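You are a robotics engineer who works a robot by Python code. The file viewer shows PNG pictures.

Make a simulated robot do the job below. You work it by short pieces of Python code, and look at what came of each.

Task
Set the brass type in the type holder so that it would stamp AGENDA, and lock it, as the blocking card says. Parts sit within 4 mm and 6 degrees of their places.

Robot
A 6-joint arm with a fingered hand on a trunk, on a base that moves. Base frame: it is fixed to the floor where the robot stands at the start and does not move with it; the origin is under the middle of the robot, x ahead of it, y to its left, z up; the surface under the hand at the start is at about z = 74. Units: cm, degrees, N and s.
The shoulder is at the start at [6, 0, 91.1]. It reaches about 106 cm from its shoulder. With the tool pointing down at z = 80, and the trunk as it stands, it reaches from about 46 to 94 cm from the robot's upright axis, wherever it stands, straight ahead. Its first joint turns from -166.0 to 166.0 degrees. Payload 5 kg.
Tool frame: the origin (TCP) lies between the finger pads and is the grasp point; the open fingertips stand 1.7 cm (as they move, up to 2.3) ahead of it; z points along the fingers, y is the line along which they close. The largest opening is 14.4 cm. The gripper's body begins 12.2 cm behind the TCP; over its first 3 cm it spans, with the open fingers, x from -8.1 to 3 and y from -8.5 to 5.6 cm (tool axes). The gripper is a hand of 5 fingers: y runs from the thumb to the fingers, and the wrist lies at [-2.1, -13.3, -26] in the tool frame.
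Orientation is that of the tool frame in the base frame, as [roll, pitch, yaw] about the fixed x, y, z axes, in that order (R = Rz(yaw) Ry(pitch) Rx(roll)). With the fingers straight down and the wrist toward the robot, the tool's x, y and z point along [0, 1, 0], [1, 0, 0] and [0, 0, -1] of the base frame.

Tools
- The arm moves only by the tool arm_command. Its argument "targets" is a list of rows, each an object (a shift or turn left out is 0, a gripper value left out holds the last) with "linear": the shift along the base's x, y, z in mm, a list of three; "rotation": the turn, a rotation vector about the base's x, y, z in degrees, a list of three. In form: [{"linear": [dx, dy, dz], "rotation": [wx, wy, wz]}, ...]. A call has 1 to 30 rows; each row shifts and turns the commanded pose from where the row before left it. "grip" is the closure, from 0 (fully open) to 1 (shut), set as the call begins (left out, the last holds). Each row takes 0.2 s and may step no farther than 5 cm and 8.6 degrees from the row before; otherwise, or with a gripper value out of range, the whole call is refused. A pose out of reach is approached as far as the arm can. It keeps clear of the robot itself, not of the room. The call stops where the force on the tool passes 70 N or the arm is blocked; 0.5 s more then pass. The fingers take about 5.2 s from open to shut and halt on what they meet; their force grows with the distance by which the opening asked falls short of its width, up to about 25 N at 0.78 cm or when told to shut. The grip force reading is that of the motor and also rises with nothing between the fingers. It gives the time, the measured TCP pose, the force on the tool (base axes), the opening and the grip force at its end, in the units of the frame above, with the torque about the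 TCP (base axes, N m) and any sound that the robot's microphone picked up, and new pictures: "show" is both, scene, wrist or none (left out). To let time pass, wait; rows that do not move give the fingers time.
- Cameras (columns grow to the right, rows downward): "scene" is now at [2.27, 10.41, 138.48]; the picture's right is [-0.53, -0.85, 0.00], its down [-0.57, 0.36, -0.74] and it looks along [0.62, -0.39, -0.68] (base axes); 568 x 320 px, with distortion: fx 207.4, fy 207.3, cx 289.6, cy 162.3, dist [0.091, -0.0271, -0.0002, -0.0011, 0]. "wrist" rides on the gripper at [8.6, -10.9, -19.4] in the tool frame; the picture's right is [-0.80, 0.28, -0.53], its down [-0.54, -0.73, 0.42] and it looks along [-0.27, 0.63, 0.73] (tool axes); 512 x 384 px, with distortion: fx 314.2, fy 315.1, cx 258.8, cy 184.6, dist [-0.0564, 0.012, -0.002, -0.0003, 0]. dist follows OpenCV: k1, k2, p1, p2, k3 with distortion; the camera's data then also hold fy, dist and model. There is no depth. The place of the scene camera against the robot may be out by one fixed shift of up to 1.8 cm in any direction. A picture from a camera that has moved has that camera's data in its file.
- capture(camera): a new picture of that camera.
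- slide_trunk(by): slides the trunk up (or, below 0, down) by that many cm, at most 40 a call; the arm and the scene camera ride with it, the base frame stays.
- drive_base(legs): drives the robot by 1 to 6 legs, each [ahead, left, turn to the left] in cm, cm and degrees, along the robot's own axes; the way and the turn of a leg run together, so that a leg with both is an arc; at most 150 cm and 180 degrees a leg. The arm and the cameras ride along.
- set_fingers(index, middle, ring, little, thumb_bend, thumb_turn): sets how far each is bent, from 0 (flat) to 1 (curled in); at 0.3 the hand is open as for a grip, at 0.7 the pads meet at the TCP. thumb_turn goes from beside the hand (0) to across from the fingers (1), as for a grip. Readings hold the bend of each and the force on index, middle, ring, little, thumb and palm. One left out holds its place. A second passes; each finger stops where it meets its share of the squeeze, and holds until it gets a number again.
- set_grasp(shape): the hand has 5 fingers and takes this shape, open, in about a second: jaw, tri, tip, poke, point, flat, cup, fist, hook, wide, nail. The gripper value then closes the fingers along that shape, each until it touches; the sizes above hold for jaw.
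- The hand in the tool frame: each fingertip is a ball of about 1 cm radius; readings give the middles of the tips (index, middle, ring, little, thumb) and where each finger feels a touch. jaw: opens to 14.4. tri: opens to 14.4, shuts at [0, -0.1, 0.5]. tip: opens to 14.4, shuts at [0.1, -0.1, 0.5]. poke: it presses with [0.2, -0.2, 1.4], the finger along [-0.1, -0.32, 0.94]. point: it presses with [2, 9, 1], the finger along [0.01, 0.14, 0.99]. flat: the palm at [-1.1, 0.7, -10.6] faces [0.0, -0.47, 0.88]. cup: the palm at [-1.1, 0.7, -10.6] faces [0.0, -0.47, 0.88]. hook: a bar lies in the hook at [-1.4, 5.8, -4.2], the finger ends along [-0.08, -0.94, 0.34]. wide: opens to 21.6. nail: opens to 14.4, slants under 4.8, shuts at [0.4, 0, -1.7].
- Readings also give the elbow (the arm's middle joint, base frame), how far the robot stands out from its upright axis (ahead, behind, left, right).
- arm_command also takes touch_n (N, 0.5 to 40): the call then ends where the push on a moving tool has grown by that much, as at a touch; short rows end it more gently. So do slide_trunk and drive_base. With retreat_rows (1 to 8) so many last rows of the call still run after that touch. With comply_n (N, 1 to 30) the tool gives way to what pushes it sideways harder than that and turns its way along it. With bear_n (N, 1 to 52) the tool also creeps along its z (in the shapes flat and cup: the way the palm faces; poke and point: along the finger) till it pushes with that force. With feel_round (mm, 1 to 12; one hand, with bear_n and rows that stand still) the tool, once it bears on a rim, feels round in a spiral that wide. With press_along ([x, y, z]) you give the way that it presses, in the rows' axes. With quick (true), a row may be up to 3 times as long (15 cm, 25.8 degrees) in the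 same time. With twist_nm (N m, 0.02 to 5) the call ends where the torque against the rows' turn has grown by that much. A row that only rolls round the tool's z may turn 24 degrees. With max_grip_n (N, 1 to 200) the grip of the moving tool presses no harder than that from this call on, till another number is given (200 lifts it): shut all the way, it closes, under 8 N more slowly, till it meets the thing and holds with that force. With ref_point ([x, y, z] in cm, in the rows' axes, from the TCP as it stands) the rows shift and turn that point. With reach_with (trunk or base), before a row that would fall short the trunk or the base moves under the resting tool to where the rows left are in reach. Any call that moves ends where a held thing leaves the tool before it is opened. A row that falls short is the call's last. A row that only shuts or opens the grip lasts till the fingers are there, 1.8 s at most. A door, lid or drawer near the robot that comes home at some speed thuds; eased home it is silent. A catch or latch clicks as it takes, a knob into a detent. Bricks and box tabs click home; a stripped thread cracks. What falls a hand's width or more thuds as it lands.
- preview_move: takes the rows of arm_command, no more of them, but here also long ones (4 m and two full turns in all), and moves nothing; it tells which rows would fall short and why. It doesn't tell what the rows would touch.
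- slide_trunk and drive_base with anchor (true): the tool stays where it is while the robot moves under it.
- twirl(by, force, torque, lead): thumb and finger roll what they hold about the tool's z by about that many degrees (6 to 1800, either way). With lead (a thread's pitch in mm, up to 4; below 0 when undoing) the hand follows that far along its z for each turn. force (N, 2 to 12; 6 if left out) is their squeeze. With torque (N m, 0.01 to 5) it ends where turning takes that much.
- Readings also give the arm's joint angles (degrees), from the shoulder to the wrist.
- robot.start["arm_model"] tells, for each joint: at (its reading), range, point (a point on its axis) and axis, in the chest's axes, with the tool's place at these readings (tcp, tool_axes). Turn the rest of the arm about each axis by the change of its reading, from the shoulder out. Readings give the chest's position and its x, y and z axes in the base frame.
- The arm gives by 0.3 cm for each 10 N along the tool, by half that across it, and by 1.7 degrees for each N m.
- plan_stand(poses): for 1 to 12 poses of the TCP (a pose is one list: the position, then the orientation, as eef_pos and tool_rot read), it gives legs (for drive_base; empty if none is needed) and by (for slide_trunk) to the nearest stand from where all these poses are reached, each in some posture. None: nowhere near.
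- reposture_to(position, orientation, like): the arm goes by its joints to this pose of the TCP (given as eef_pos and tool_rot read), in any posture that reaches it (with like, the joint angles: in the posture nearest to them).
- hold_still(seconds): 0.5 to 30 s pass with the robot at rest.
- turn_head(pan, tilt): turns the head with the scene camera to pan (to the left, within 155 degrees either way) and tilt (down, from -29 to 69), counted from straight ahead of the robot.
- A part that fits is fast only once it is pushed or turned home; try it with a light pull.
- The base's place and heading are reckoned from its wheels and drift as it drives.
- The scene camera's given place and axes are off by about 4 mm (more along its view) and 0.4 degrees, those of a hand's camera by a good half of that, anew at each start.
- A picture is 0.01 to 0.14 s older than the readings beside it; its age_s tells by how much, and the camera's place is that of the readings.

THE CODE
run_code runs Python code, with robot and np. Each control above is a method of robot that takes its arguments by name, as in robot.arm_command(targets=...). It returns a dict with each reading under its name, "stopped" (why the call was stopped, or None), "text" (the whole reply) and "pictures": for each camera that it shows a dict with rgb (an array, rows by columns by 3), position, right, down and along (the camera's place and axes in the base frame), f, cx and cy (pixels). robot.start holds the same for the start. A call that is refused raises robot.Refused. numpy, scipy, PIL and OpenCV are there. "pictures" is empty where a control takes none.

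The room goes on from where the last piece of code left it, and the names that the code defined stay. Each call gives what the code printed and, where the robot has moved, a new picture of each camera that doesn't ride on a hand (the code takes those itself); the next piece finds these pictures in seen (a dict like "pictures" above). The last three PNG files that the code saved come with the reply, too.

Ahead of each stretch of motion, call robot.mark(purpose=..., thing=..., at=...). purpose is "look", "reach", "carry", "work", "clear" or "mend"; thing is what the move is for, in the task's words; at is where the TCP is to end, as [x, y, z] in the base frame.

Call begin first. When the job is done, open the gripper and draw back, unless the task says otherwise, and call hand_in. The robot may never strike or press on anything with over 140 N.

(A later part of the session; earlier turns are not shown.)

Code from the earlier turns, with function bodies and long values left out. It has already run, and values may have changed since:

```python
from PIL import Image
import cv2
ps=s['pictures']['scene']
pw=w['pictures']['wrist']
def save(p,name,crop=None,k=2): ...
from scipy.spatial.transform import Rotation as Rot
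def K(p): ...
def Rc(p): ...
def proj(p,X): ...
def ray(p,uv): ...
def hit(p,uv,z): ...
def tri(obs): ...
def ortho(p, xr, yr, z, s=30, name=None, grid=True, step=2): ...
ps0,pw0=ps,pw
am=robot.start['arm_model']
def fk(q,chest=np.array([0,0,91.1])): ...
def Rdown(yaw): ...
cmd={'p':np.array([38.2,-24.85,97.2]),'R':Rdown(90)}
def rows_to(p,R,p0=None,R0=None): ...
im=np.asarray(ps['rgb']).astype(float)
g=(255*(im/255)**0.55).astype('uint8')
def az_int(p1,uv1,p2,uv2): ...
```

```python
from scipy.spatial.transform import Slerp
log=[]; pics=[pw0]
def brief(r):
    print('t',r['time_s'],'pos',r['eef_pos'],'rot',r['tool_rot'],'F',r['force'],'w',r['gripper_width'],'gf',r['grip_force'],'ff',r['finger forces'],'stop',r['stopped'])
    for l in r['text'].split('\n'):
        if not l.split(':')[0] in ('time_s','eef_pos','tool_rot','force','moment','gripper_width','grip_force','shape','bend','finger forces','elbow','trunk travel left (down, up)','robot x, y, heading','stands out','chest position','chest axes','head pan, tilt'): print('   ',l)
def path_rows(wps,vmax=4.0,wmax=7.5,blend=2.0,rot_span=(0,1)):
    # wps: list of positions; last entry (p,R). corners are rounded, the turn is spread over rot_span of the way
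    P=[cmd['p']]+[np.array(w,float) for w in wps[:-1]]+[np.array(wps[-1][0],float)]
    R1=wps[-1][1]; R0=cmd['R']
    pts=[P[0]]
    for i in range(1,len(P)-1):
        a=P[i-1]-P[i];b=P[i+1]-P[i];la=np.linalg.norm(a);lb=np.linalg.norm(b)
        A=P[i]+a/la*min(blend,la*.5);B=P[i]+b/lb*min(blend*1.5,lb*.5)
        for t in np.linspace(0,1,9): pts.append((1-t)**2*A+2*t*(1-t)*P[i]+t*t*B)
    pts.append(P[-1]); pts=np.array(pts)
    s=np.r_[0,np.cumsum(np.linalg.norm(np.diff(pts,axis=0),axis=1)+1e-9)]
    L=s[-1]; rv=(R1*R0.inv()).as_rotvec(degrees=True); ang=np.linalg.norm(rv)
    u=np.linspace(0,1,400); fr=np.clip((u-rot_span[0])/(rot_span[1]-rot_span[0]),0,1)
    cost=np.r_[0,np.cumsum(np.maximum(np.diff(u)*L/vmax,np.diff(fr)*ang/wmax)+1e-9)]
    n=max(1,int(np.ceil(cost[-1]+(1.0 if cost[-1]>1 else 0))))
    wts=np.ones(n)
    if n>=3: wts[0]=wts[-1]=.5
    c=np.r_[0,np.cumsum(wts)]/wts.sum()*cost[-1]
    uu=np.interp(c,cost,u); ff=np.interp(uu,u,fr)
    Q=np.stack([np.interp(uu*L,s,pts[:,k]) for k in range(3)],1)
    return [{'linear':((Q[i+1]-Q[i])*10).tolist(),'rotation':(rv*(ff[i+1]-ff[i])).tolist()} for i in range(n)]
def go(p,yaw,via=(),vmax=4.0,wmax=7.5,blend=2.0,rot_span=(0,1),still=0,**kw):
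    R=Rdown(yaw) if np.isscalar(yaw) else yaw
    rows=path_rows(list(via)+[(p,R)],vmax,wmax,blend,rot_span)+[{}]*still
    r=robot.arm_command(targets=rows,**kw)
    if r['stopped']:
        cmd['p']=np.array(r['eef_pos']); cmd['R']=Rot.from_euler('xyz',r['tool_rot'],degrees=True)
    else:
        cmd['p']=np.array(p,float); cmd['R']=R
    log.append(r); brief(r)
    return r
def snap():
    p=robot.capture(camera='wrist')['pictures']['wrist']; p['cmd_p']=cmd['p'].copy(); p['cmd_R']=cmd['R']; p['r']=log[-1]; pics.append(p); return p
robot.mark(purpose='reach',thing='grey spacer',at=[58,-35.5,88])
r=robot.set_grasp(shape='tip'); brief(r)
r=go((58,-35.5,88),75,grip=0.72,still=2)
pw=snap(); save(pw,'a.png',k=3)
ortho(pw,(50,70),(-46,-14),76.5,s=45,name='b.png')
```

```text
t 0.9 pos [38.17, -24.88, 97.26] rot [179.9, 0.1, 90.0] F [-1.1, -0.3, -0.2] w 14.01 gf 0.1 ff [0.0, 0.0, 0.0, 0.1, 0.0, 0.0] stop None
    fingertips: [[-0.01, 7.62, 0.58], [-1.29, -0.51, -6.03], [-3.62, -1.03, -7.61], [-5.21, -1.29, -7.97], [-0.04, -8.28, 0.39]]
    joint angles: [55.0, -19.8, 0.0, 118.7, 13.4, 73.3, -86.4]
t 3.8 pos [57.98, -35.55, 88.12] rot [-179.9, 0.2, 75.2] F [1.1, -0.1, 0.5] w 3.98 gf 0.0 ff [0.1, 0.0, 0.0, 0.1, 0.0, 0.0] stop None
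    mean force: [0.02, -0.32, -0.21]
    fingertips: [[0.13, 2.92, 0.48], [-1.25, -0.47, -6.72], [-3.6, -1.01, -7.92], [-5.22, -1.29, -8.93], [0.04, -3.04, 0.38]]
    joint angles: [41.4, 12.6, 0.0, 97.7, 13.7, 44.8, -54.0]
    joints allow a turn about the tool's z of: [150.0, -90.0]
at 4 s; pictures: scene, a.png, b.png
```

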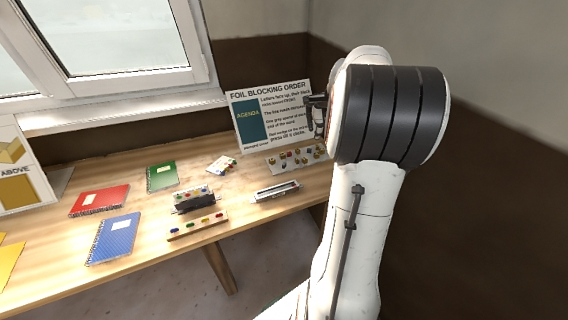

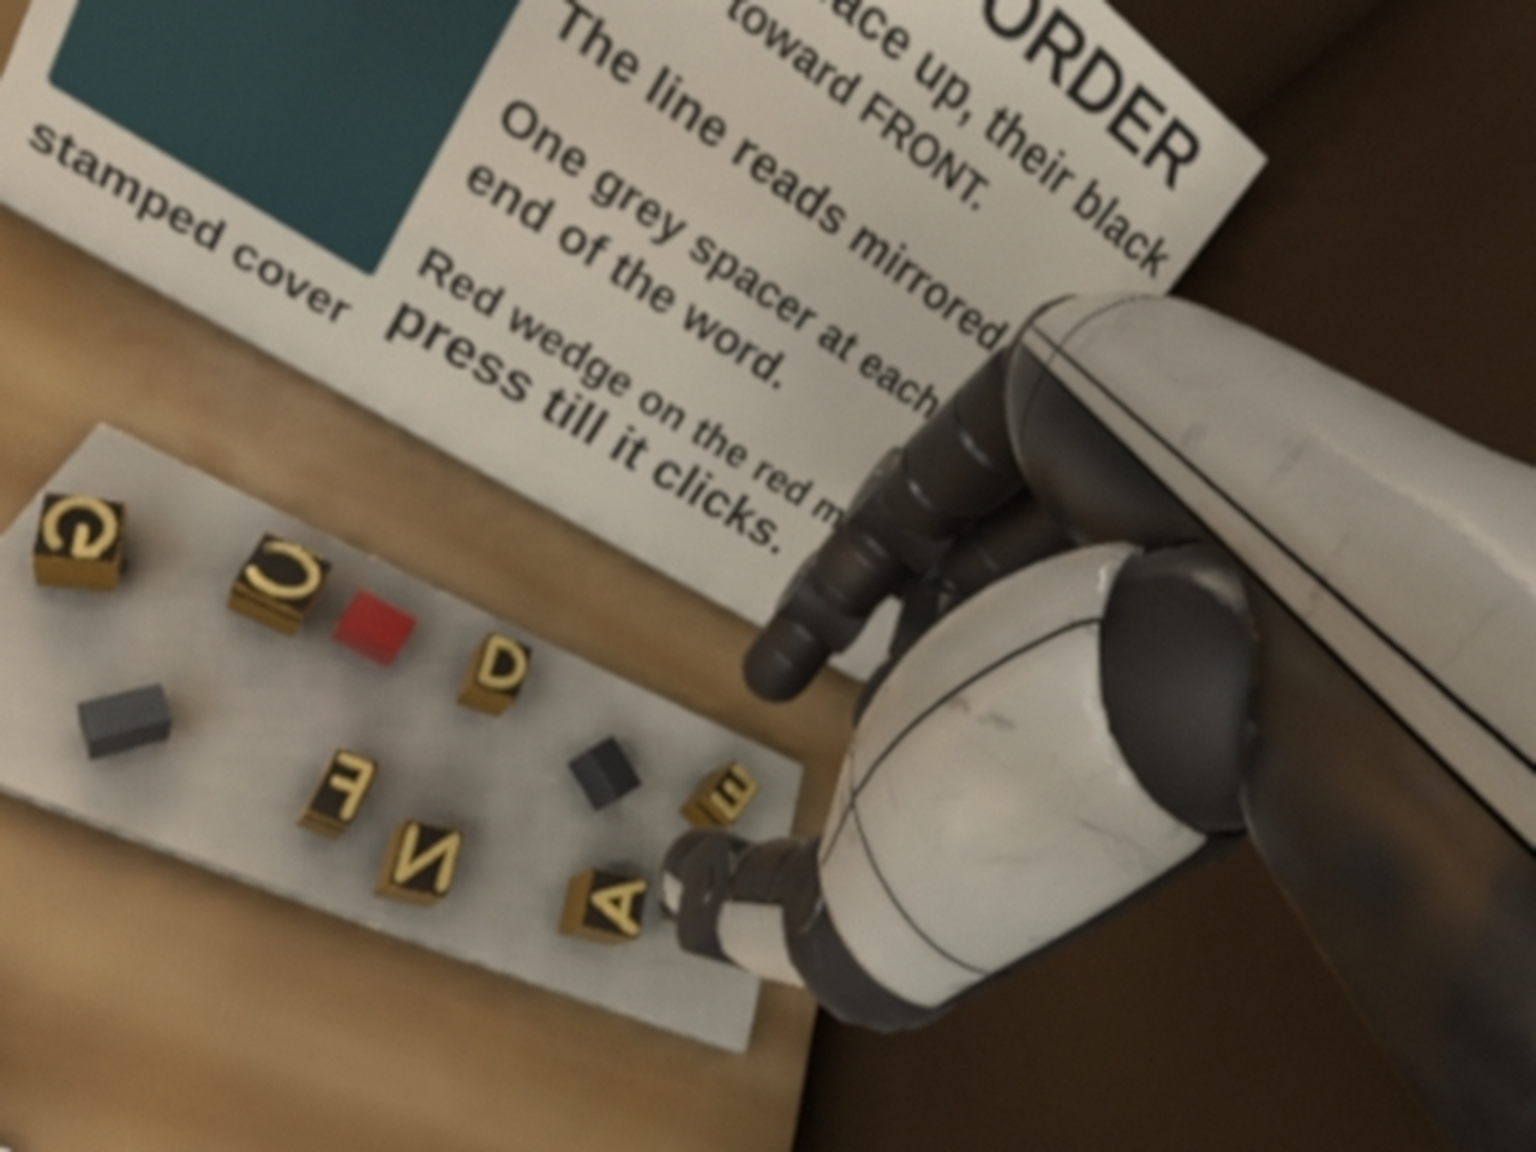

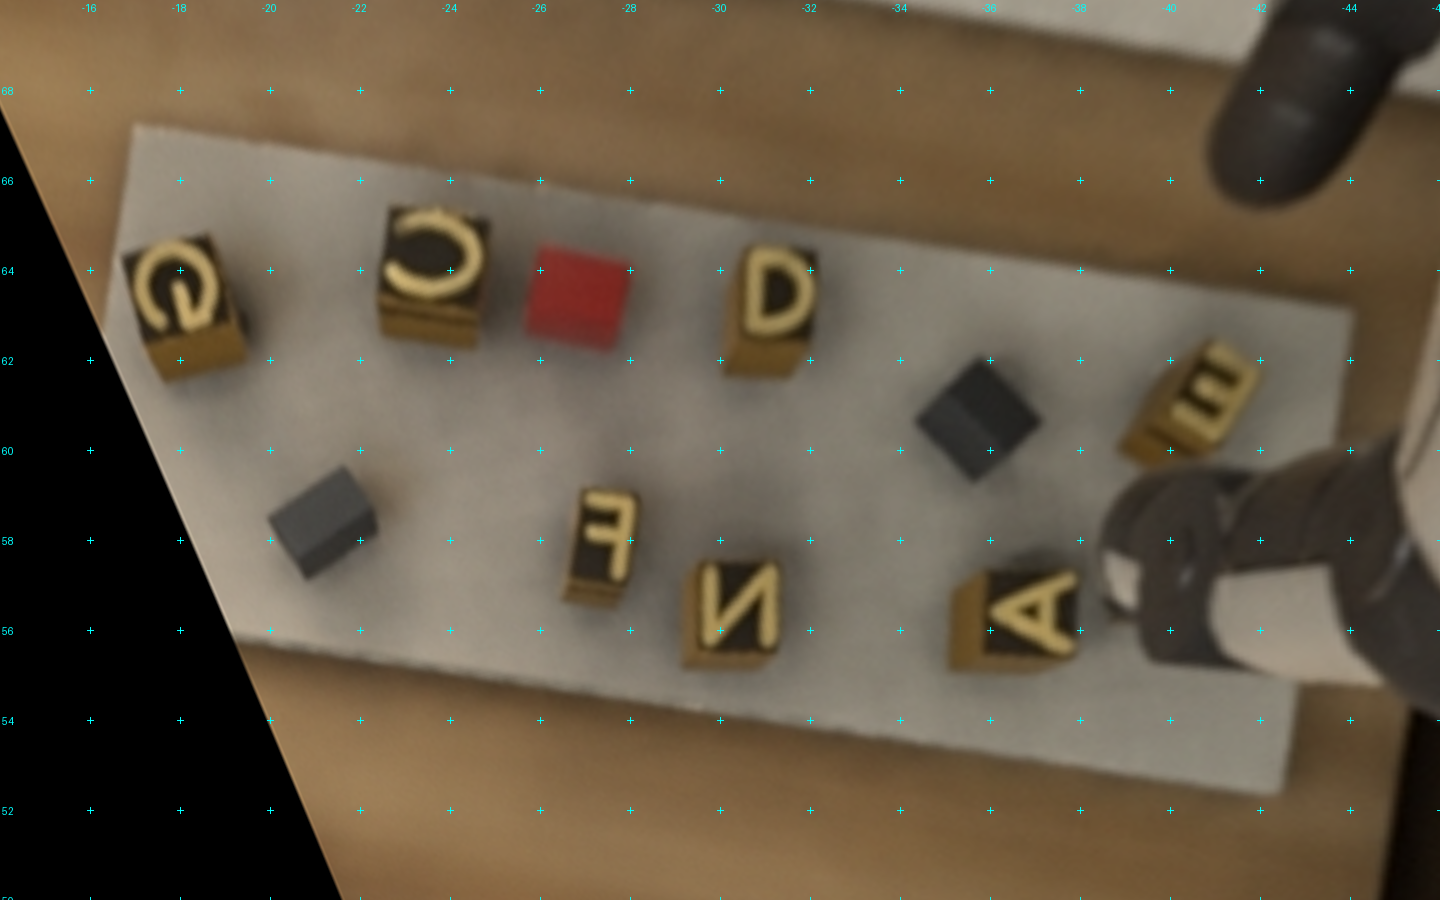

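```python
from scipy.optimize import least_squares
idx=[0,1,3,4,5,6]
def ik(p,R,q0,chest=np.array([0,0,91.1])):
    Rm=R.as_matrix()
    def f(x):
        q=np.zeros(7);q[idx]=x
        t,r,_=fk(q,chest)
        return np.r_[t-p,30*Rot.from_matrix(r@Rm.T).as_rotvec()]
    s=least_squares(f,np.array(q0)[idx]); q=np.zeros(7);q[idx]=s.x
    return q,np.linalg.norm(s.fun)
q0=np.array(r['joint angles'])
np.set_printoptions(precision=2,suppress=True,linewidth=160)
for cz in (91.1,101,111):
  for P in [(49.3,-7,77.5),(47.8,-16,77.5),(57,-37,77)]:
    q=q0.copy(); print('chest',cz,P)
    for y in range(111,-130,-10):
        q,e=ik(np.array(P),Rdown(y),q,np.array([0,0,cz]))
        if y in(111,81,11,-49,-79,-99,-119): print('  ',y,q[idx].round(0),round(e,2))
def enh(p,name,crop,k,gam=.7):
    im=np.asarray(p['rgb']).astype(float)[crop[1]:crop[3],crop[0]:crop[2]]
    im=(255*np.clip(im/np.percentile(im,99.8),0,1)**gam).astype('uint8')
    im=Image.fromarray(im); im=im.resize((int(im.width*k),int(im.height*k)),Image.BICUBIC)
    if name: im.save(name)
    return im
enh(pics[1],'a.png',(70,170,270,330),8); enh(pics[0],'b.png',(180,115,315,250),9)
```

```text
chest 91.1 (49.3, -7, 77.5)
   111 [ 24.  -6. 135.  41.  38. -94.] 0.0
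   81 [ 13. -12. 141.   7.  16. -18.] 0.0
   11 [ -8.   1. 128. -64.  68.  96.] 0.0
   -49 [ -4.  20. 104. -55. 106. 116.] 0.0
   -79 [  2.  26.  95. -47. 117. 129.] 0.0
   -99 [  7.  27.  93. -39. 120. 141.] 0.0
   -119 [ 12.  27.  93. -29. 118. 155.] 0.0
chest 91.1 (47.8, -16, 77.5)
   111 [  37.   -1.  130.   38.   48. -107.] 0.0
   81 [ 30.  -9. 138.  34.  22. -60.] 0.0
   11 [  5.  -1. 131. -64.  59.  90.] 0.0
   -49 [  6.  18. 106. -57. 100. 111.] 0.0
   -79 [ 12.  25.  96. -51. 114. 123.] 0.0
   -99 [ 16.  28.  92. -45. 120. 133.] 0.0
   -119 [ 21.  29.  90. -36. 120. 146.] 0.0
chest 91.1 (57, -37, 77)
   111 [  48.   30.   89.   26.   64. -111.] 0.0
   81 [ 45.  21. 103.  33.  37. -77.] 0.0
   11 [ 28.  21. 103. -59.  47.  71.] 0.0
   -49 [ 24.  41.  72. -66. 103.  91.] 0.0
   -79 [ 27.  53.  51. -72. 134.  92.] 0.0
   -99 [ 30.  62.  34. -87. 162.  84.] 0.0
   -119 [ 33.  64.  31. -93. 180.  85.] 1.07
chest 101 (49.3, -7, 77.5)
   111 [  24.    8.  139.   71.   30. -123.] 0.0
   81 [  13.    3.  145.  150.    6. -157.] 0.0
   11 [  -8.   13.  131.  291.   56. -246.] 0.0
   -49 [  -4.   29.  107.  311.   91. -233.] 0.0
   -79 [   2.   34.   98.  321.  101. -221.] 0.0
   -99 [   7.   36.   96.  329.  104. -211.] 0.0
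   -119 [  12.   35.   96.  339.  102. -199.] 0.0
chest 101 (47.8, -16, 77.5)
   111 [  37.   12.  133.   59.   39. -127.] 0.0
   81 [  30.    5.  142.   98.   14. -122.] 0.0
   11 [   5.   11.  134.  286.   48. -249.] 0.0
   -49 [   6.   27.  109.  307.   86. -237.] 0.0
   -79 [  12.   34.   99.  316.   99. -227.] 0.0
   -99 [  16.   36.   95.  323.  104. -218.] 0.0
   -119 [  21.   37.   93.  332.  105. -207.] 0.0
chest 101 (57, -37, 77)
   111 [  48.   38.   92.   35.   55. -118.] 0.0
   81 [ 45.  30. 105.  52.  28. -94.] 0.0
   11 [ 28.  30. 106. -69.  39.  89.] 0.0
   -49 [ 24.  48.  75. -62.  92. 101.] 0.0
   -79 [ 27.  59.  55. -62. 119. 105.] 0.0
   -99 [ 30.  67.  41. -65. 137. 107.] 0.0
   -119 [ 33.  74.  27. -70. 156. 108.] 0.0
chest 111 (49.3, -7, 77.5)
   111 [  24.   25.  138.  104.   31. -160.] 0.0
   81 [  13.   22.  144.  167.   27. -184.] 0.0
   11 [  -8.   29.  130.  282.   48. -227.] 0.0
   -49 [  -4.   40.  106.  314.   79. -224.] 0.0
   -79 [   2.   45.   97.  326.   89. -215.] 0.0
   -99 [   7.   46.   95.  334.   91. -206.] 0.0
   -119 [  12.   46.   95.  344.   90. -195.] 0.0
chest 111 (47.8, -16, 77.5)
   111 [  37.   27.  132.   83.   36. -154.] 0.0
   81 [  30.   23.  141.  140.   26. -172.] 0.0
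   11 [   5.   27.  133.  271.   42. -225.] 0.0
   -49 [   6.   39.  108.  309.   74. -227.] 0.0
   -79 [  12.   44.   98.  321.   87. -220.] 0.0
   -99 [  16.   46.   94.  328.   91. -212.] 0.0
   -119 [  21.   47.   92.  338.   92. -202.] 0.0
chest 111 (57, -37, 77)
   111 [  48.   48.   91.   45.   49. -127.] 0.0
   81 [  45.   42.  104.   77.   24. -118.] 0.0
   11 [  28.   41.  105.  277.   34. -251.] 0.0
   -49 [  24.   57.   74.  301.   84. -251.] 0.0
   -79 [  27.   68.   53.  303.  109. -247.] 0.0
   -99 [  30.   76.   38.  303.  126. -244.] 0.0
   -119 [  33.   84.   22.  300.  144. -241.] 0.0
at 4 s; pictures: a.png, b.png
```

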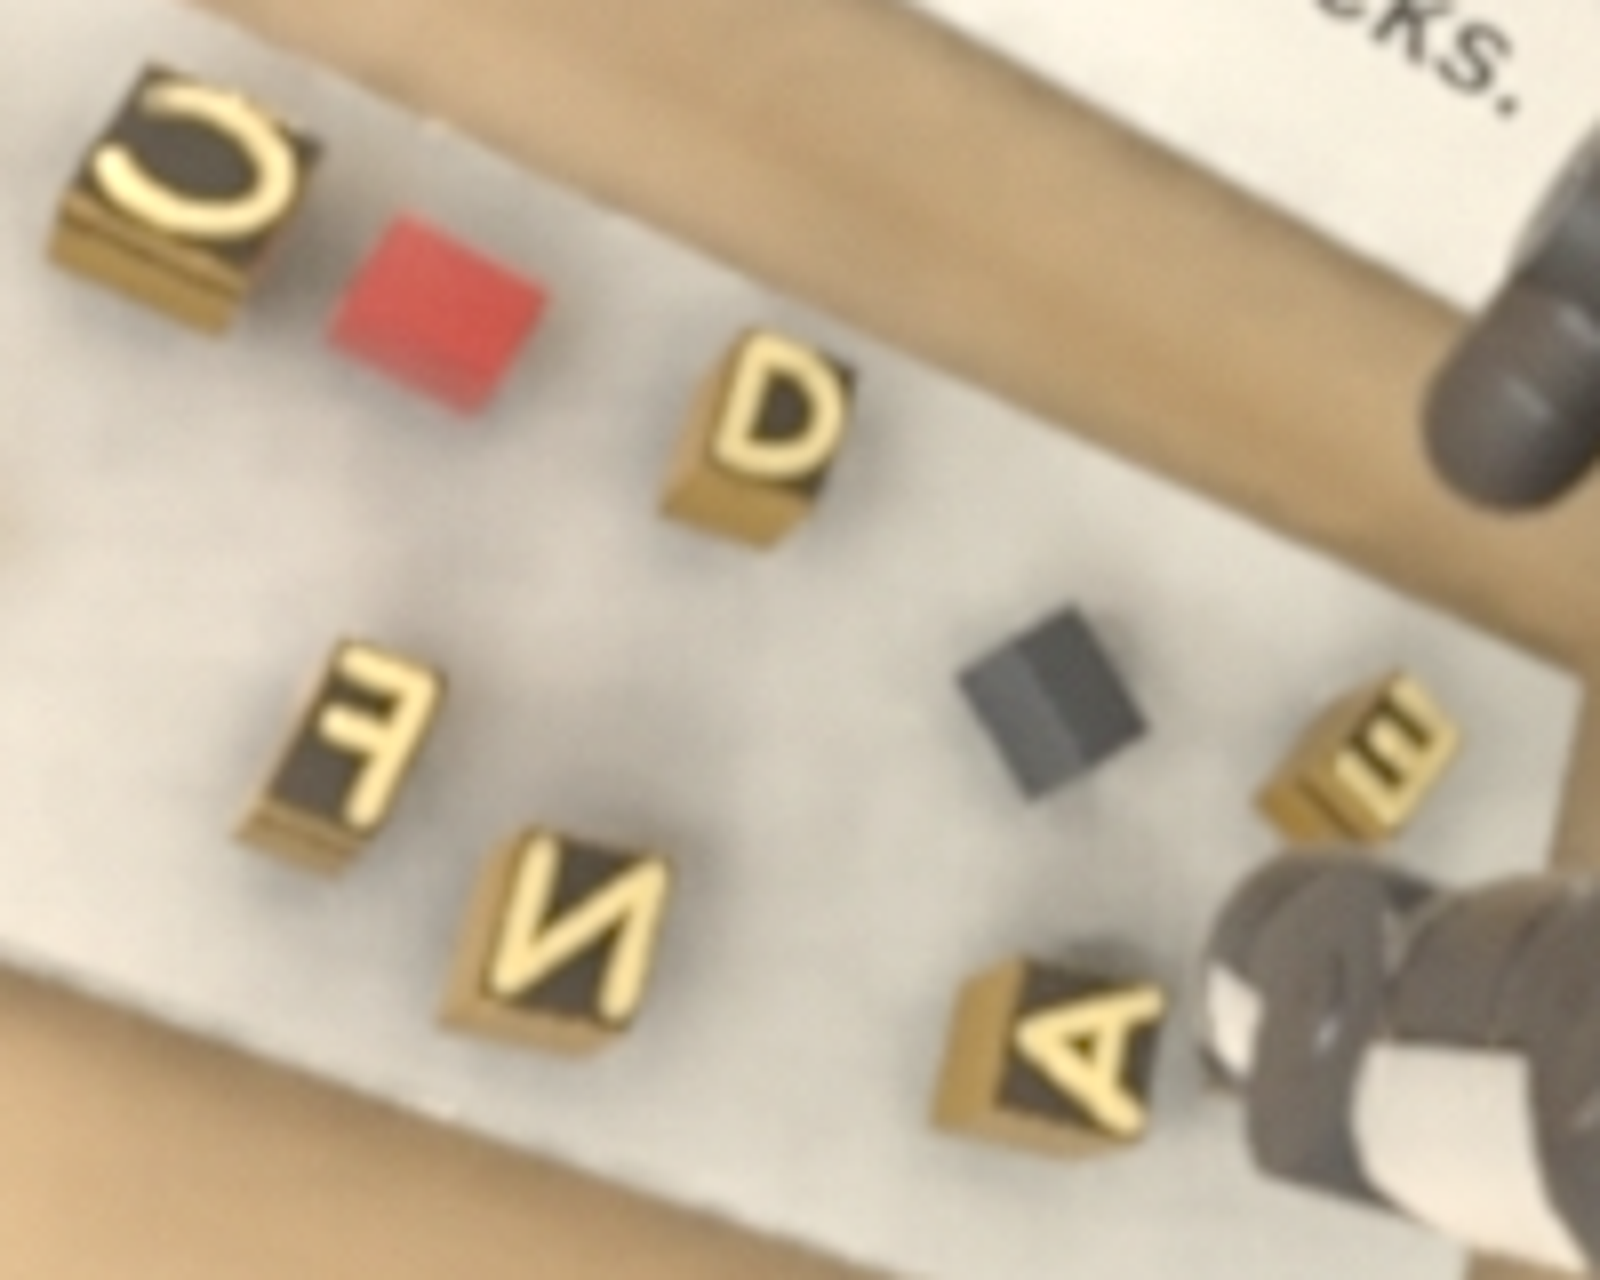

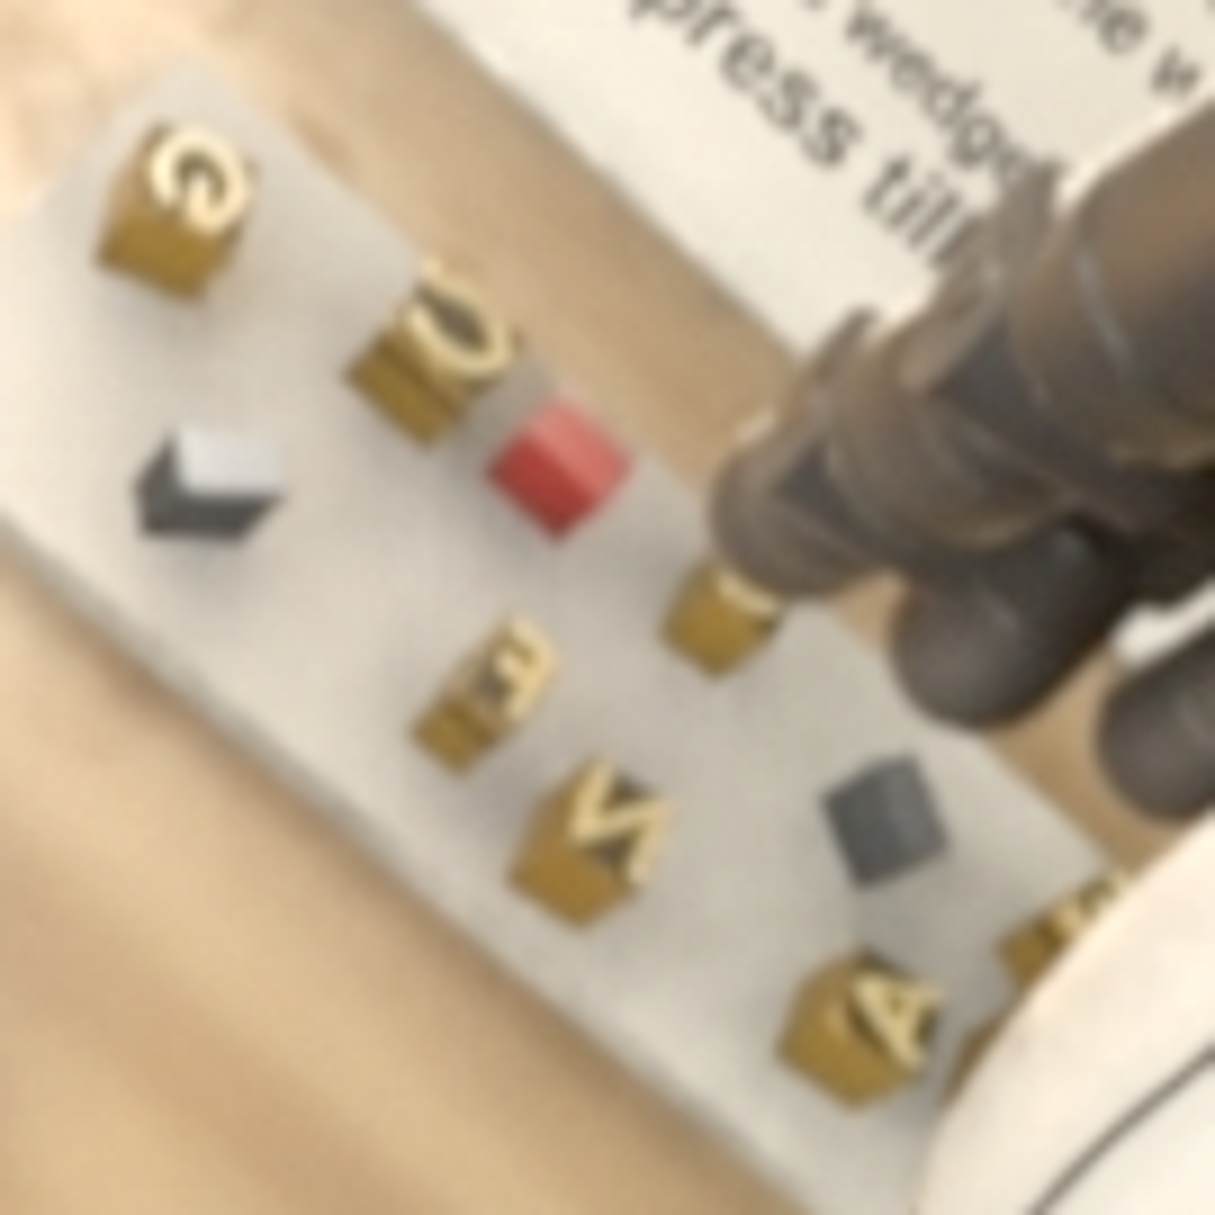

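```python
from scipy.ndimage import gaussian_filter
pics[0]['r']=robot.start
for p in pics:
    R=Rot.from_euler('xyz',p['r']['tool_rot'],degrees=True).as_matrix()
    print((p['position']-np.array(p['r']['eef_pos']))@R, (Rc(p)@R).round(4).tolist())
SS=3
class ROI:
    def __init__(s,p,box,mask=None):
        s.p=p; x0,y0,x1,y1=[int(v) for v in box]; x0=max(x0,0);y0=max(y0,0);x1=min(x1,512);y1=min(y1,384); s.box=(x0,y0,x1,y1)
        s.img=np.asarray(p['rgb'])[y0:y1,x0:x1].astype('float32'); s.h,s.w=s.img.shape[:2]
        s.U,s.V=np.meshgrid((x0-.5+(np.arange(s.w*SS)+.5)/SS).astype('float32'),(y0-.5+(np.arange(s.h*SS)+.5)/SS).astype('float32'))
        n=cv2.undistortPoints(np.stack([s.U,s.V],-1).reshape(-1,1,2).astype(float),K(p),np.array(p['dist'])).reshape(s.h*SS,s.w*SS,2)
        s.N=np.concatenate([n,np.ones(n.shape[:2]+(1,))],-1).astype('float32')
        s.mask=np.ones((s.h,s.w),bool) if mask is None else mask[y0:y1,x0:x1].copy()
        s.gx,s.gy=np.meshgrid(np.linspace(-1,1,s.w),np.linspace(-1,1,s.h))
    def poly(s,uv):
        uv=np.asarray(uv,float); e=np.roll(uv,-1,0)-uv
        sg=np.sign(np.sum(uv[:,0]*e[:,1]-uv[:,1]*e[:,0])); d=None
        for a,b in zip(uv,e):
            l=np.hypot(*b)
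            if l<1e-6: continue
            t=np.float32(sg*b[0]/l)*(s.V-np.float32(a[1]))-np.float32(sg*b[1]/l)*(s.U-np.float32(a[0])); d=t if d is None else np.minimum(d,t)
        return np.clip(.5+d*SS,0,1)
    def down(s,m,sig):
        return cv2.GaussianBlur(cv2.resize(m.astype('float32'),(s.w,s.h),interpolation=cv2.INTER_AREA),(0,0),sig,borderType=cv2.BORDER_REPLICATE)
def arc(cx,cy,a,b,t0,t1,n=10): return [(cx+a*np.cos(t),cy+b*np.sin(t)) for t in np.radians(np.linspace(t0,t1,n))]
# glyphs unmirrored in (right, up); a type's local +y (left seen from its foot) is the glyph's right
GLY={'A':[[(-1,-1),(0,1),(1,-1)],[(-.65,-.3),(.65,-.3)]],'N':[[(-1,-1),(-1,1),(1,-1),(1,1)]],
 'E':[[(1,1),(-1,1),(-1,-1),(1,-1)],[(-1,0),(.6,0)]],'F':[[(1,1),(-1,1),(-1,-1)],[(-1,0),(.6,0)]],
 'D':[[(-.2,-1),(-1,-1),(-1,1)]+arc(-.2,0,1.2,1,90,-90)],'C':[arc(0,0,1,1,45,315,14)],'G':[arc(0,0,1,1,45,330,14)+[(.9,-.1),(.1,-.1)]]}
def box_pts(b):
    # b: x,y,phi (head direction), d (head-foot), w, z0, z1 ; optional tilt tx,ty about the top's middle
    R=Rot.from_euler('xyz',[b.get('tx',0),b.get('ty',0),b['phi']],degrees=True).as_matrix()
    L=np.array([[sx*b['d']/2,sy*b['w']/2,z] for z in (b['z0']-b['z1'],0) for sx,sy in((1,1),(-1,1),(-1,-1),(1,-1))])
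    return L@R.T+[b['x'],b['y'],b['z1']],R
def layers(roi,cam,b,tag=''):
    P,R=box_pts(b); uv=proj(cam,P); out=[]; c=P.mean(0)
    vis=[]
    for i in range(4):
        f=[i,(i+1)%4,(i+1)%4+4,i+4]; m=P[f].mean(0)
        if (m-c)@(cam['position']-m)>0: vis.append((i,f))
    hull=uv[cv2.convexHull(uv.astype('float32'),returnPoints=False)[:,0]]
    out.append((tag+'s%d'%(vis[0][0] if vis else 0),roi.poly(hull)))
    for i,f in vis[1:]: out.append((tag+'s%d'%i,roi.poly(uv[f])))
    g=b.get('g')
    if g and 1 in [v[0] for v in vis]:
        a0,a1=b.get('nk',.62)-.05,b.get('nk',.62)+.05
        out.append((tag+'nick',roi.poly(proj(cam,[P[1]+(P[5]-P[1])*a0,P[2]+(P[6]-P[2])*a0,P[2]+(P[6]-P[2])*a1,P[1]+(P[5]-P[1])*a1]))))
    out.append((tag+'top',roi.poly(uv[4:])))
    if g:
        D=roi.N@(Rc(cam)@R).astype('float32'); o=((cam['position']-[b['x'],b['y'],b['z1']])@R).astype('float32')
        px=np.linalg.norm(o)/cam['f']/SS
        for nm,h in (('gs',b['gh']*.3),('g',b['gh'])):
            t=(np.float32(h)-o[2])/D[...,2]; X=o[0]+t*D[...,0]; Y=o[1]+t*D[...,1]; dm=None
            for st in GLY[g]:
                q=(np.array(st)*[b['w']/2-b['ma'],b['d']/2-b['mb']]).astype('float32')
                for a,e in zip(q[:-1],np.diff(q,axis=0)):
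                    if e@e<1e-9: continue
                    tt=np.clip(((Y-a[0])*e[0]+(X-a[1])*e[1])/(e@e),0,1); dd=(Y-a[0]-tt*e[0])**2+(X-a[1]-tt*e[1])**2
                    dm=dd if dm is None else np.minimum(dm,dd)
            out.append((tag+nm,np.clip(.5+(b['gr']-np.sqrt(dm))/px,0,1)))
    return out,uv
def compose(roi,lay,sig,extra=(),ret=False):
    maps={'bg':np.ones_like(roi.U)}
    for k,c in lay:
        for kk in maps: maps[kk]=maps[kk]*(1-c)
        maps[k]=maps.get(k,0)+c
    M={k:roi.down(m,sig) for k,m in maps.items()}
    bg=M['bg']; cols=list(M.values())+[bg*roi.gx,bg*roi.gy]+[bg*e for e in extra]
    A=np.stack(cols,-1).astype(float); Am=A[roi.mask]; y=roi.img[roi.mask]
    co=np.linalg.solve(Am.T@Am+1e-2*np.eye(Am.shape[1]),Am.T@(y-y.mean(0)))
    if ret: return A@co+y.mean(0)
    return (Am@co+y.mean(0)-y).ravel()
def res_box(roi,cam,b,sig,ret=False):
    lay,uv=layers(roi,cam,b); f=lay[0][1]
    e1=roi.down(roi.poly(uv[:4]),5); e2=roi.down(f,5)
    return compose(roi,lay,sig,[e1,e2,e2*roi.gx,e2*roi.gy],ret)
def roi_for(p,cam,b,m=5,mask=None):
    uv=proj(cam,box_pts(b)[0]); mk=np.zeros((384,512),'uint8')
    cv2.fillConvexPoly(mk,cv2.convexHull(np.round(uv).astype('int32')),1); mk=cv2.dilate(mk,cv2.getStructuringElement(cv2.MORPH_ELLIPSE,(2*m+1,2*m+1)))>0
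    if mask is not None: mk&=mask
    return ROI(p,(*(uv.min(0)-m-2),*(uv.max(0)+m+3)),mk)
def show_fit(items,name,k=8):
    ims=[]
    for roi,syn in items:
        a=np.vstack([roi.img,np.where(roi.mask[...,None],syn,roi.img*.5)]); a=255*np.clip(a/max(roi.img.max(),100),0,1)**.7
        ims.append(Image.fromarray(a.astype('uint8')).resize((a.shape[1]*k,a.shape[0]*k),Image.BICUBIC))
    o=Image.new('RGB',(sum(i.width for i in ims),max(i.height for i in ims))); x=0
    for i in ims: o.paste(i,(x,0)); x+=i.width
    o.save(name)
STEP=dict(phi=.3,tx=.3,ty=.3)
def lsq(f,x0,steps,it=12,fs=6.):
    x=np.array(x0,float); steps=np.array(steps,float); lam=1e-3
    cost=lambda r: np.sum(2*fs*fs*(np.sqrt(1+(r/fs)**2)-1))
    r=f(x)
    for _ in range(it):
        J=np.stack([(f(x+np.eye(len(x))[i]*steps[i])-f(x-np.eye(len(x))[i]*steps[i]))/(2*steps[i]) for i in range(len(x))],1)
        w=1/np.sqrt(1+(r/fs)**2); H=J.T@(J*w[:,None]); g=J.T@(w*r); ok=False
        for _ in range(6):
            dx=-np.linalg.solve(H+lam*np.diag(np.diag(H))+1e-6*np.eye(len(x)),g); r2=f(x+dx)
            if cost(r2)<cost(r): x=x+dx;r=r2;lam/=5;ok=True;break
            lam*=8
        if not ok or np.max(np.abs(dx)/steps)<.1: break
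    return x,r
def camof(p): return p.get('cam',p)
def fit_box(b,ks,free,m=5,it=12):
    rois=[roi_for(pics[k],camof(pics[k]),b,m,pics[k].get('free')) for k in ks]
    def mk(x): return {**b,**dict(zip(free,x))}
    f=lambda x: np.concatenate([res_box(r,camof(r.p),mk(x),mk(x).get('sig',1.1)) for r in rois])
    x,r=lsq(f,[b[k] for k in free],[STEP.get(k,.01) for k in free],it)
    nb=mk(x); return nb,np.sqrt(np.mean(r**2)),[(q,res_box(q,camof(q.p),nb,nb.get('sig',1.1),True)) for q in rois]
def fmt(b): return ' '.join(f'{k}={v:.2f}' for k,v in b.items() if not isinstance(v,str))
B={'S1':dict(x=58.75,y=-21.1,phi=-55,d=2.,w=1.,z0=74.3,z1=76.3,sig=1.1),
   'S2':dict(x=60.9,y=-36.0,phi=45,d=2.,w=1.,z0=74.3,z1=76.3,sig=1.1),
   'W':dict(x=63.7,y=-26.9,phi=78,d=2.,w=1.2,z0=74.3,z1=76.3,sig=1.1)}
items=[]
for k in B:
    for _ in range(2): B[k],e,it=fit_box(B[k],[0,1],['x','y','phi','d','w','z0','z1','sig'],m=4)
    print(k,fmt(B[k]),e); items+=it
show_fit(items,'a.png',7)
```

```text
[  8.71 -10.85 -19.35] [[-0.7961, 0.2847, -0.5339], [-0.5423, -0.7273, 0.4207], [-0.2685, 0.6246, 0.7335]]
[  8.73 -10.88 -19.4 ] [[-0.7964, 0.2854, -0.5332], [-0.5432, -0.7253, 0.4231], [-0.266, 0.6264, 0.7326]]
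S1 x=58.69 y=-21.13 phi=-54.91 d=2.06 w=1.18 z0=74.33 z1=76.14 sig=0.80 5.501381258842011
S2 x=61.13 y=-36.25 phi=42.92 d=2.05 w=1.05 z0=73.97 z1=76.14 sig=0.73 3.891198523735783
W x=63.86 y=-26.89 phi=81.59 d=2.19 w=1.63 z0=74.77 z1=75.94 sig=1.63 4.889642918898853
at 4 s; pictures: a.png
```

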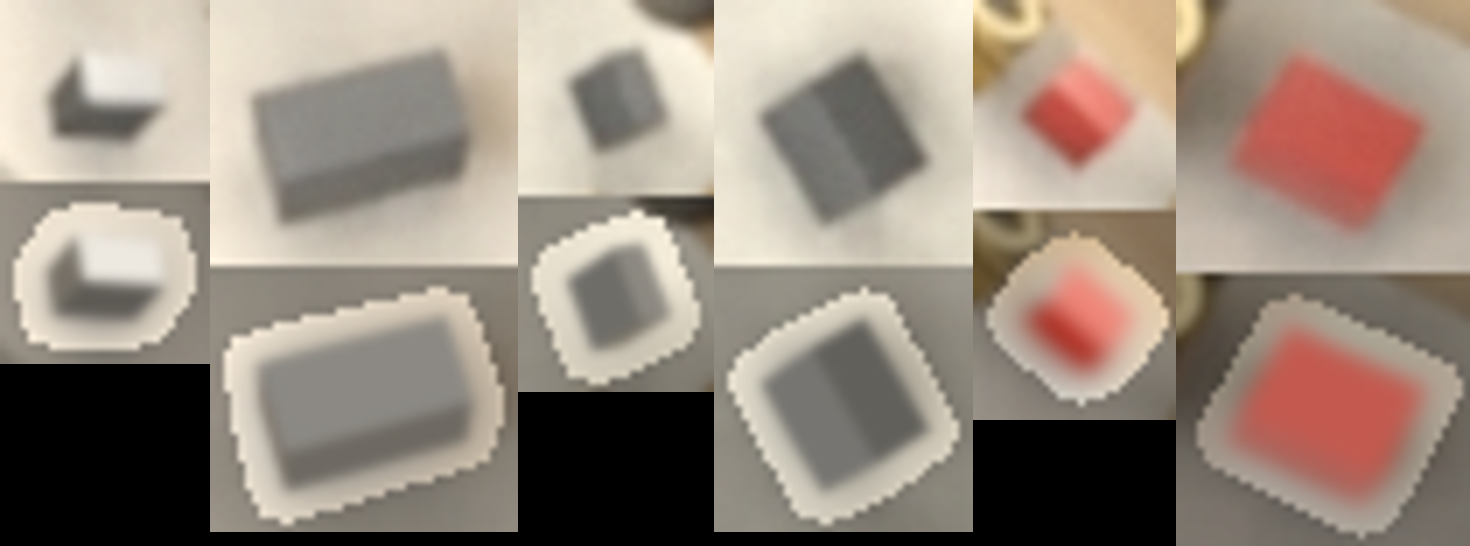

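```python
import time
GAM=2.2
def compose(roi,lay,sig,extra=(),ret=False,grad=()):
    maps={'bg':np.ones_like(roi.U)}
    for k,c in lay:
        for kk in maps: maps[kk]=maps[kk]*(1-c)
        maps[k]=maps.get(k,0)+c
    M={k:roi.down(m,sig) for k,m in maps.items()}
    bg=M['bg']; cols=list(M.values())+[bg*roi.gx,bg*roi.gy]+[bg*e for e in extra]
    for k in grad:
        if k in M: cols+=[M[k]*roi.gx,M[k]*roi.gy]
    if not hasattr(roi,'lin'):
        roi.lin=(roi.img/255.)**GAM; roi.wt=(np.clip(cv2.GaussianBlur(roi.img.mean(-1),(0,0),1),40,255)/255.)**(1-GAM)
    A=np.stack(cols,-1).astype(float); w=roi.wt[roi.mask][:,None]; Am=A[roi.mask]*w; y=roi.lin[roi.mask]; ym=y.mean(0)
    co=np.linalg.solve(Am.T@Am+3e-2*np.eye(Am.shape[1]),Am.T@((y-ym)*w))
    syn=255*np.clip(A@co+ym,1e-3,1.2)**(1/GAM)
    if ret: return syn
    return (syn-roi.img)[roi.mask].ravel()
def cam_corr(p,c,e=None):
    # c: shift (cm) and turn (deg) of the camera in its own axes
    R=Rc(p); Rn=Rot.from_rotvec(np.radians(c[3:6])).as_matrix().T@R
    return {**{k:p[k] for k in ('f','fy','cx','cy','dist')},'rgb':p['rgb'],'position':p['position']+np.array(c[:3])@R,'right':Rn[0],'down':Rn[1],'along':Rn[2]}
g0=dict(d=2.,z0=74.3,z1=76.3,sig=1.0,gh=.12,ma=.2,mb=.22,gr=.17,nk=.62)
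B.update({'G':dict(g0,g='G',x=63.6,y=-17.95,phi=102,w=2.1),'C':dict(g0,g='C',x=64.3,y=-23.65,phi=-8,w=2.2),
 'D':dict(g0,g='D',x=63.5,y=-31.3,phi=176,w=1.6),'F':dict(g0,g='F',x=58.1,y=-27.5,phi=-7,w=1.2),
 'N':dict(g0,g='N',x=56.55,y=-30.45,phi=180,w=1.8),'A1':dict(g0,g='A',x=56.4,y=-36.95,phi=89,w=1.9),
 'E':dict(g0,g='E',x=61.2,y=-41.0,phi=-33,w=1.2)})
B['W'].update(w=1.25,d=2.0,z0=74.3,z1=76.2,sig=1.0)
m0=np.ones((384,512),'uint8'); cv2.fillPoly(m0,[np.array([(257,168),(262,182),(275,184),(300,120),(280,140)])],0); cv2.fillPoly(m0,[np.array([(276,258),(284,232),(302,210),(340,190),(340,260)])],0); pics[0]['free']=m0>0
m1=np.ones((384,512),'uint8'); cv2.fillPoly(m1,[np.array([(218,300),(219,284),(228,275),(275,276),(275,330),(225,320)])],0); pics[1]['free']=m1>0
t0=time.time(); items=[]
for k in B:
    fr=['x','y','phi','d','w','z0','sig']+(['ma','mb','gr','gh'] if 'g' in B[k] else [])
    B[k]['z1']=76.2
    B[k],e,it=fit_box(B[k],[1],fr,m=4)
    print(k,fmt(B[k]),round(e,2)); items+=it
print(time.time()-t0)
show_fit(items[:5],'a.png',7);show_fit(items[5:],'b.png',7)
```

```text
S1 x=58.72 y=-21.09 phi=-54.95 d=2.10 w=1.12 z0=74.03 z1=76.20 sig=0.65 3.48
S2 x=61.12 y=-36.24 phi=43.01 d=2.09 w=1.05 z0=73.93 z1=76.20 sig=0.65 2.75
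W x=63.73 y=-26.88 phi=81.60 d=2.25 w=1.77 z0=75.14 z1=76.20 sig=1.85 3.42
G d=2.11 z0=74.05 z1=76.20 sig=0.82 gh=0.00 ma=0.14 mb=0.28 gr=0.17 nk=0.62 x=63.73 y=-17.85 phi=104.12 w=2.08 7.05
C d=1.98 z0=73.95 z1=76.20 sig=0.80 gh=0.15 ma=0.16 mb=0.21 gr=0.15 nk=0.62 x=64.42 y=-23.58 phi=-9.72 w=2.26 9.36
D d=1.98 z0=73.83 z1=76.20 sig=0.83 gh=0.02 ma=0.26 mb=0.23 gr=0.18 nk=0.62 x=63.63 y=-31.39 phi=176.97 w=1.67 4.27
F d=2.08 z0=73.57 z1=76.20 sig=0.77 gh=0.04 ma=0.24 mb=0.28 gr=0.14 nk=0.62 x=58.18 y=-27.46 phi=-8.68 w=1.34 4.76
N d=2.03 z0=73.80 z1=76.20 sig=0.79 gh=0.04 ma=0.25 mb=0.25 gr=0.14 nk=0.62 x=56.59 y=-30.48 phi=179.12 w=1.83 4.1
A1 d=2.09 z0=73.71 z1=76.20 sig=0.94 gh=0.02 ma=0.22 mb=0.24 gr=0.15 nk=0.62 x=56.43 y=-37.07 phi=88.64 w=1.99 6.13
E d=1.98 z0=73.76 z1=76.20 sig=0.71 gh=0.05 ma=0.21 mb=0.19 gr=0.16 nk=0.62 x=61.39 y=-41.18 phi=-30.30 w=1.47 3.73
2.9533746242523193
at 4 s; pictures: a.png, b.png
```

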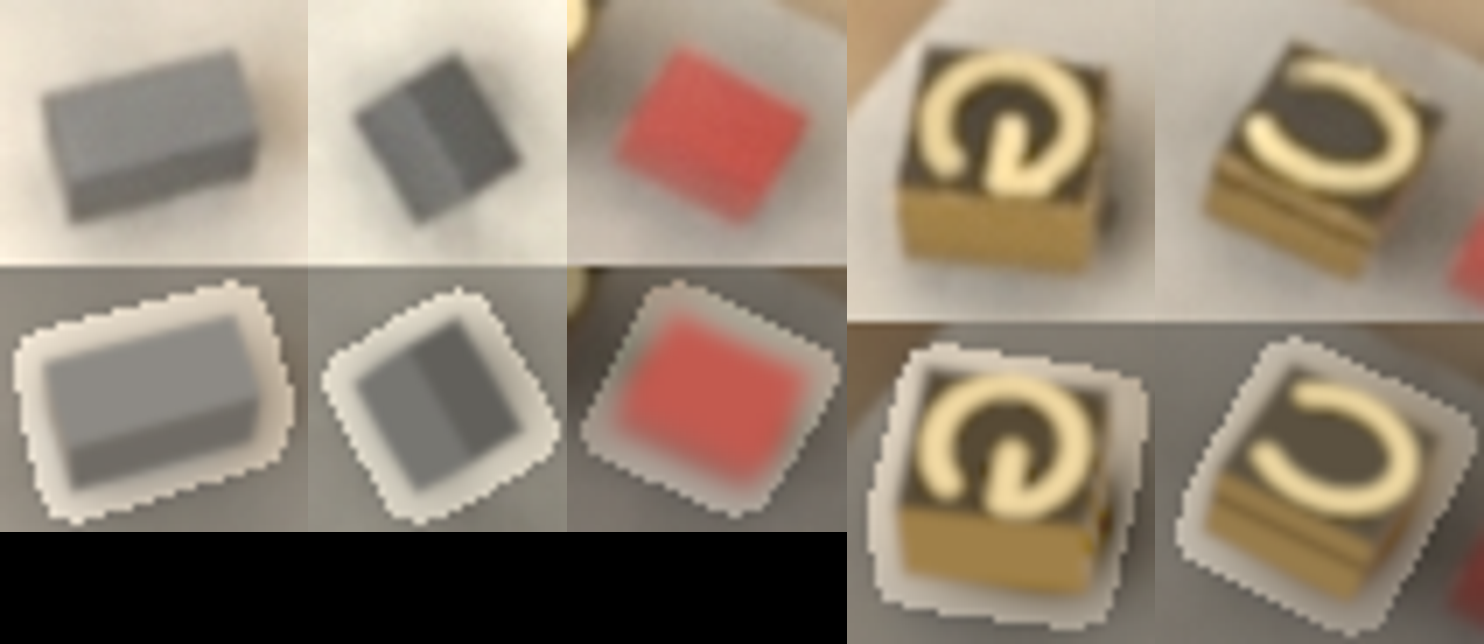

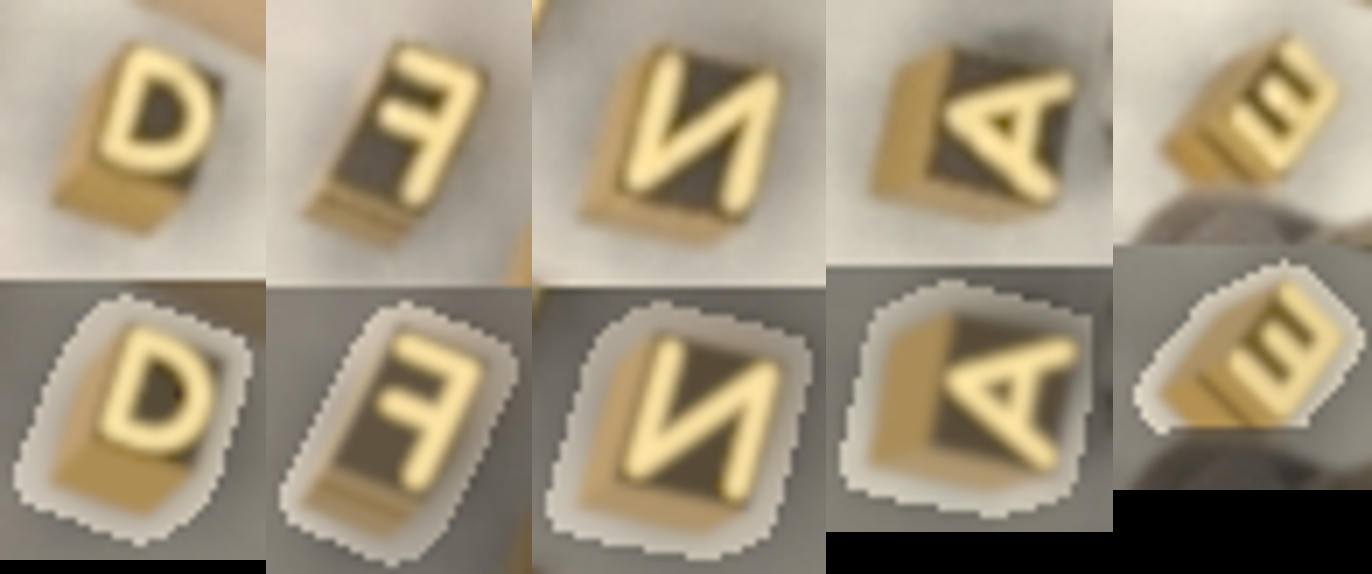

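```python
B['W'].update(w=1.3,d=2.0,z0=74.2,z1=76.2,sig=.8)
for k in B:
    B[k]['sig']=.8
    if 'g' in B[k]: B[k]['gh']=.03
def joint(names,ks,ck,free,rounds=4,prior=(.05,.15)):
    for _ in range(rounds):
        for k in ck:
            p=pics[k]; c0=p.get('c',np.zeros(6))
            rois=[(roi_for(p,camof(p),B[n],3,p.get('free')),B[n]) for n in names]
            f=lambda c: np.concatenate([res_box(r,cam_corr(p,c),b,.8) for r,b in rois]+[np.repeat(np.r_[c[:3]/prior[0],c[3:]/prior[1]]*3,100)])
            c,r=lsq(f,c0,[.01]*3+[.02]*3); p['c']=c; p['cam']=cam_corr(p,c)
        for n in names: B[n],e,_=fit_box(B[n],ks,free,m=3,it=4)
    print([pics[k]['c'] for k in ck])
    for n in names: print(n,fmt(B[n]))
for n in B: 
    b,e,_=fit_box(B[n],[0],['x','y'],m=3); print(n,round(b['x']-B[n]['x'],2),round(b['y']-B[n]['y'],2))
joint(list(B),[0,1],[0],['x','y','phi','d','w','z0','z1'])
```

```text
S1 0.0 -0.14
S2 -0.01 0.01
W 0.05 -0.11
G -0.04 -0.22
C 0.05 -0.12
D 0.06 -0.1
F 0.22 -0.18
N 0.19 -0.1
A1 0.17 -0.04
E 0.17 0.04
[array([ 0.01, -0.01, -0.47, -0.02, -0.11,  0.08])]
S1 x=58.76 y=-21.07 phi=-54.58 d=2.11 w=1.16 z0=73.97 z1=76.04 sig=0.80
S2 x=61.22 y=-36.33 phi=43.15 d=2.13 w=1.10 z0=73.67 z1=75.93 sig=0.80
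W x=63.94 y=-26.92 phi=80.05 d=2.12 w=1.44 z0=74.45 z1=75.86 sig=0.80
G d=2.11 z0=73.93 z1=76.19 sig=0.80 gh=0.03 ma=0.14 mb=0.28 gr=0.17 nk=0.62 x=63.71 y=-17.86 phi=103.86 w=2.07
C d=1.99 z0=73.74 z1=76.13 sig=0.80 gh=0.03 ma=0.16 mb=0.21 gr=0.15 nk=0.62 x=64.50 y=-23.57 phi=-9.30 w=2.28
D d=1.99 z0=73.86 z1=76.18 sig=0.80 gh=0.03 ma=0.26 mb=0.23 gr=0.18 nk=0.62 x=63.63 y=-31.39 phi=177.07 w=1.67
F d=2.08 z0=73.91 z1=76.38 sig=0.80 gh=0.03 ma=0.24 mb=0.28 gr=0.14 nk=0.62 x=58.13 y=-27.44 phi=-8.61 w=1.34
N d=2.03 z0=74.03 z1=76.30 sig=0.80 gh=0.03 ma=0.25 mb=0.25 gr=0.14 nk=0.62 x=56.57 y=-30.46 phi=179.15 w=1.83
A1 d=2.10 z0=73.86 z1=76.26 sig=0.80 gh=0.03 ma=0.22 mb=0.24 gr=0.15 nk=0.62 x=56.42 y=-37.04 phi=88.70 w=1.97
E d=1.97 z0=73.89 z1=76.34 sig=0.80 gh=0.03 ma=0.21 mb=0.19 gr=0.16 nk=0.62 x=61.34 y=-41.11 phi=-30.07 w=1.48
at 4 s; pictures: none, as the robot has not moved
```

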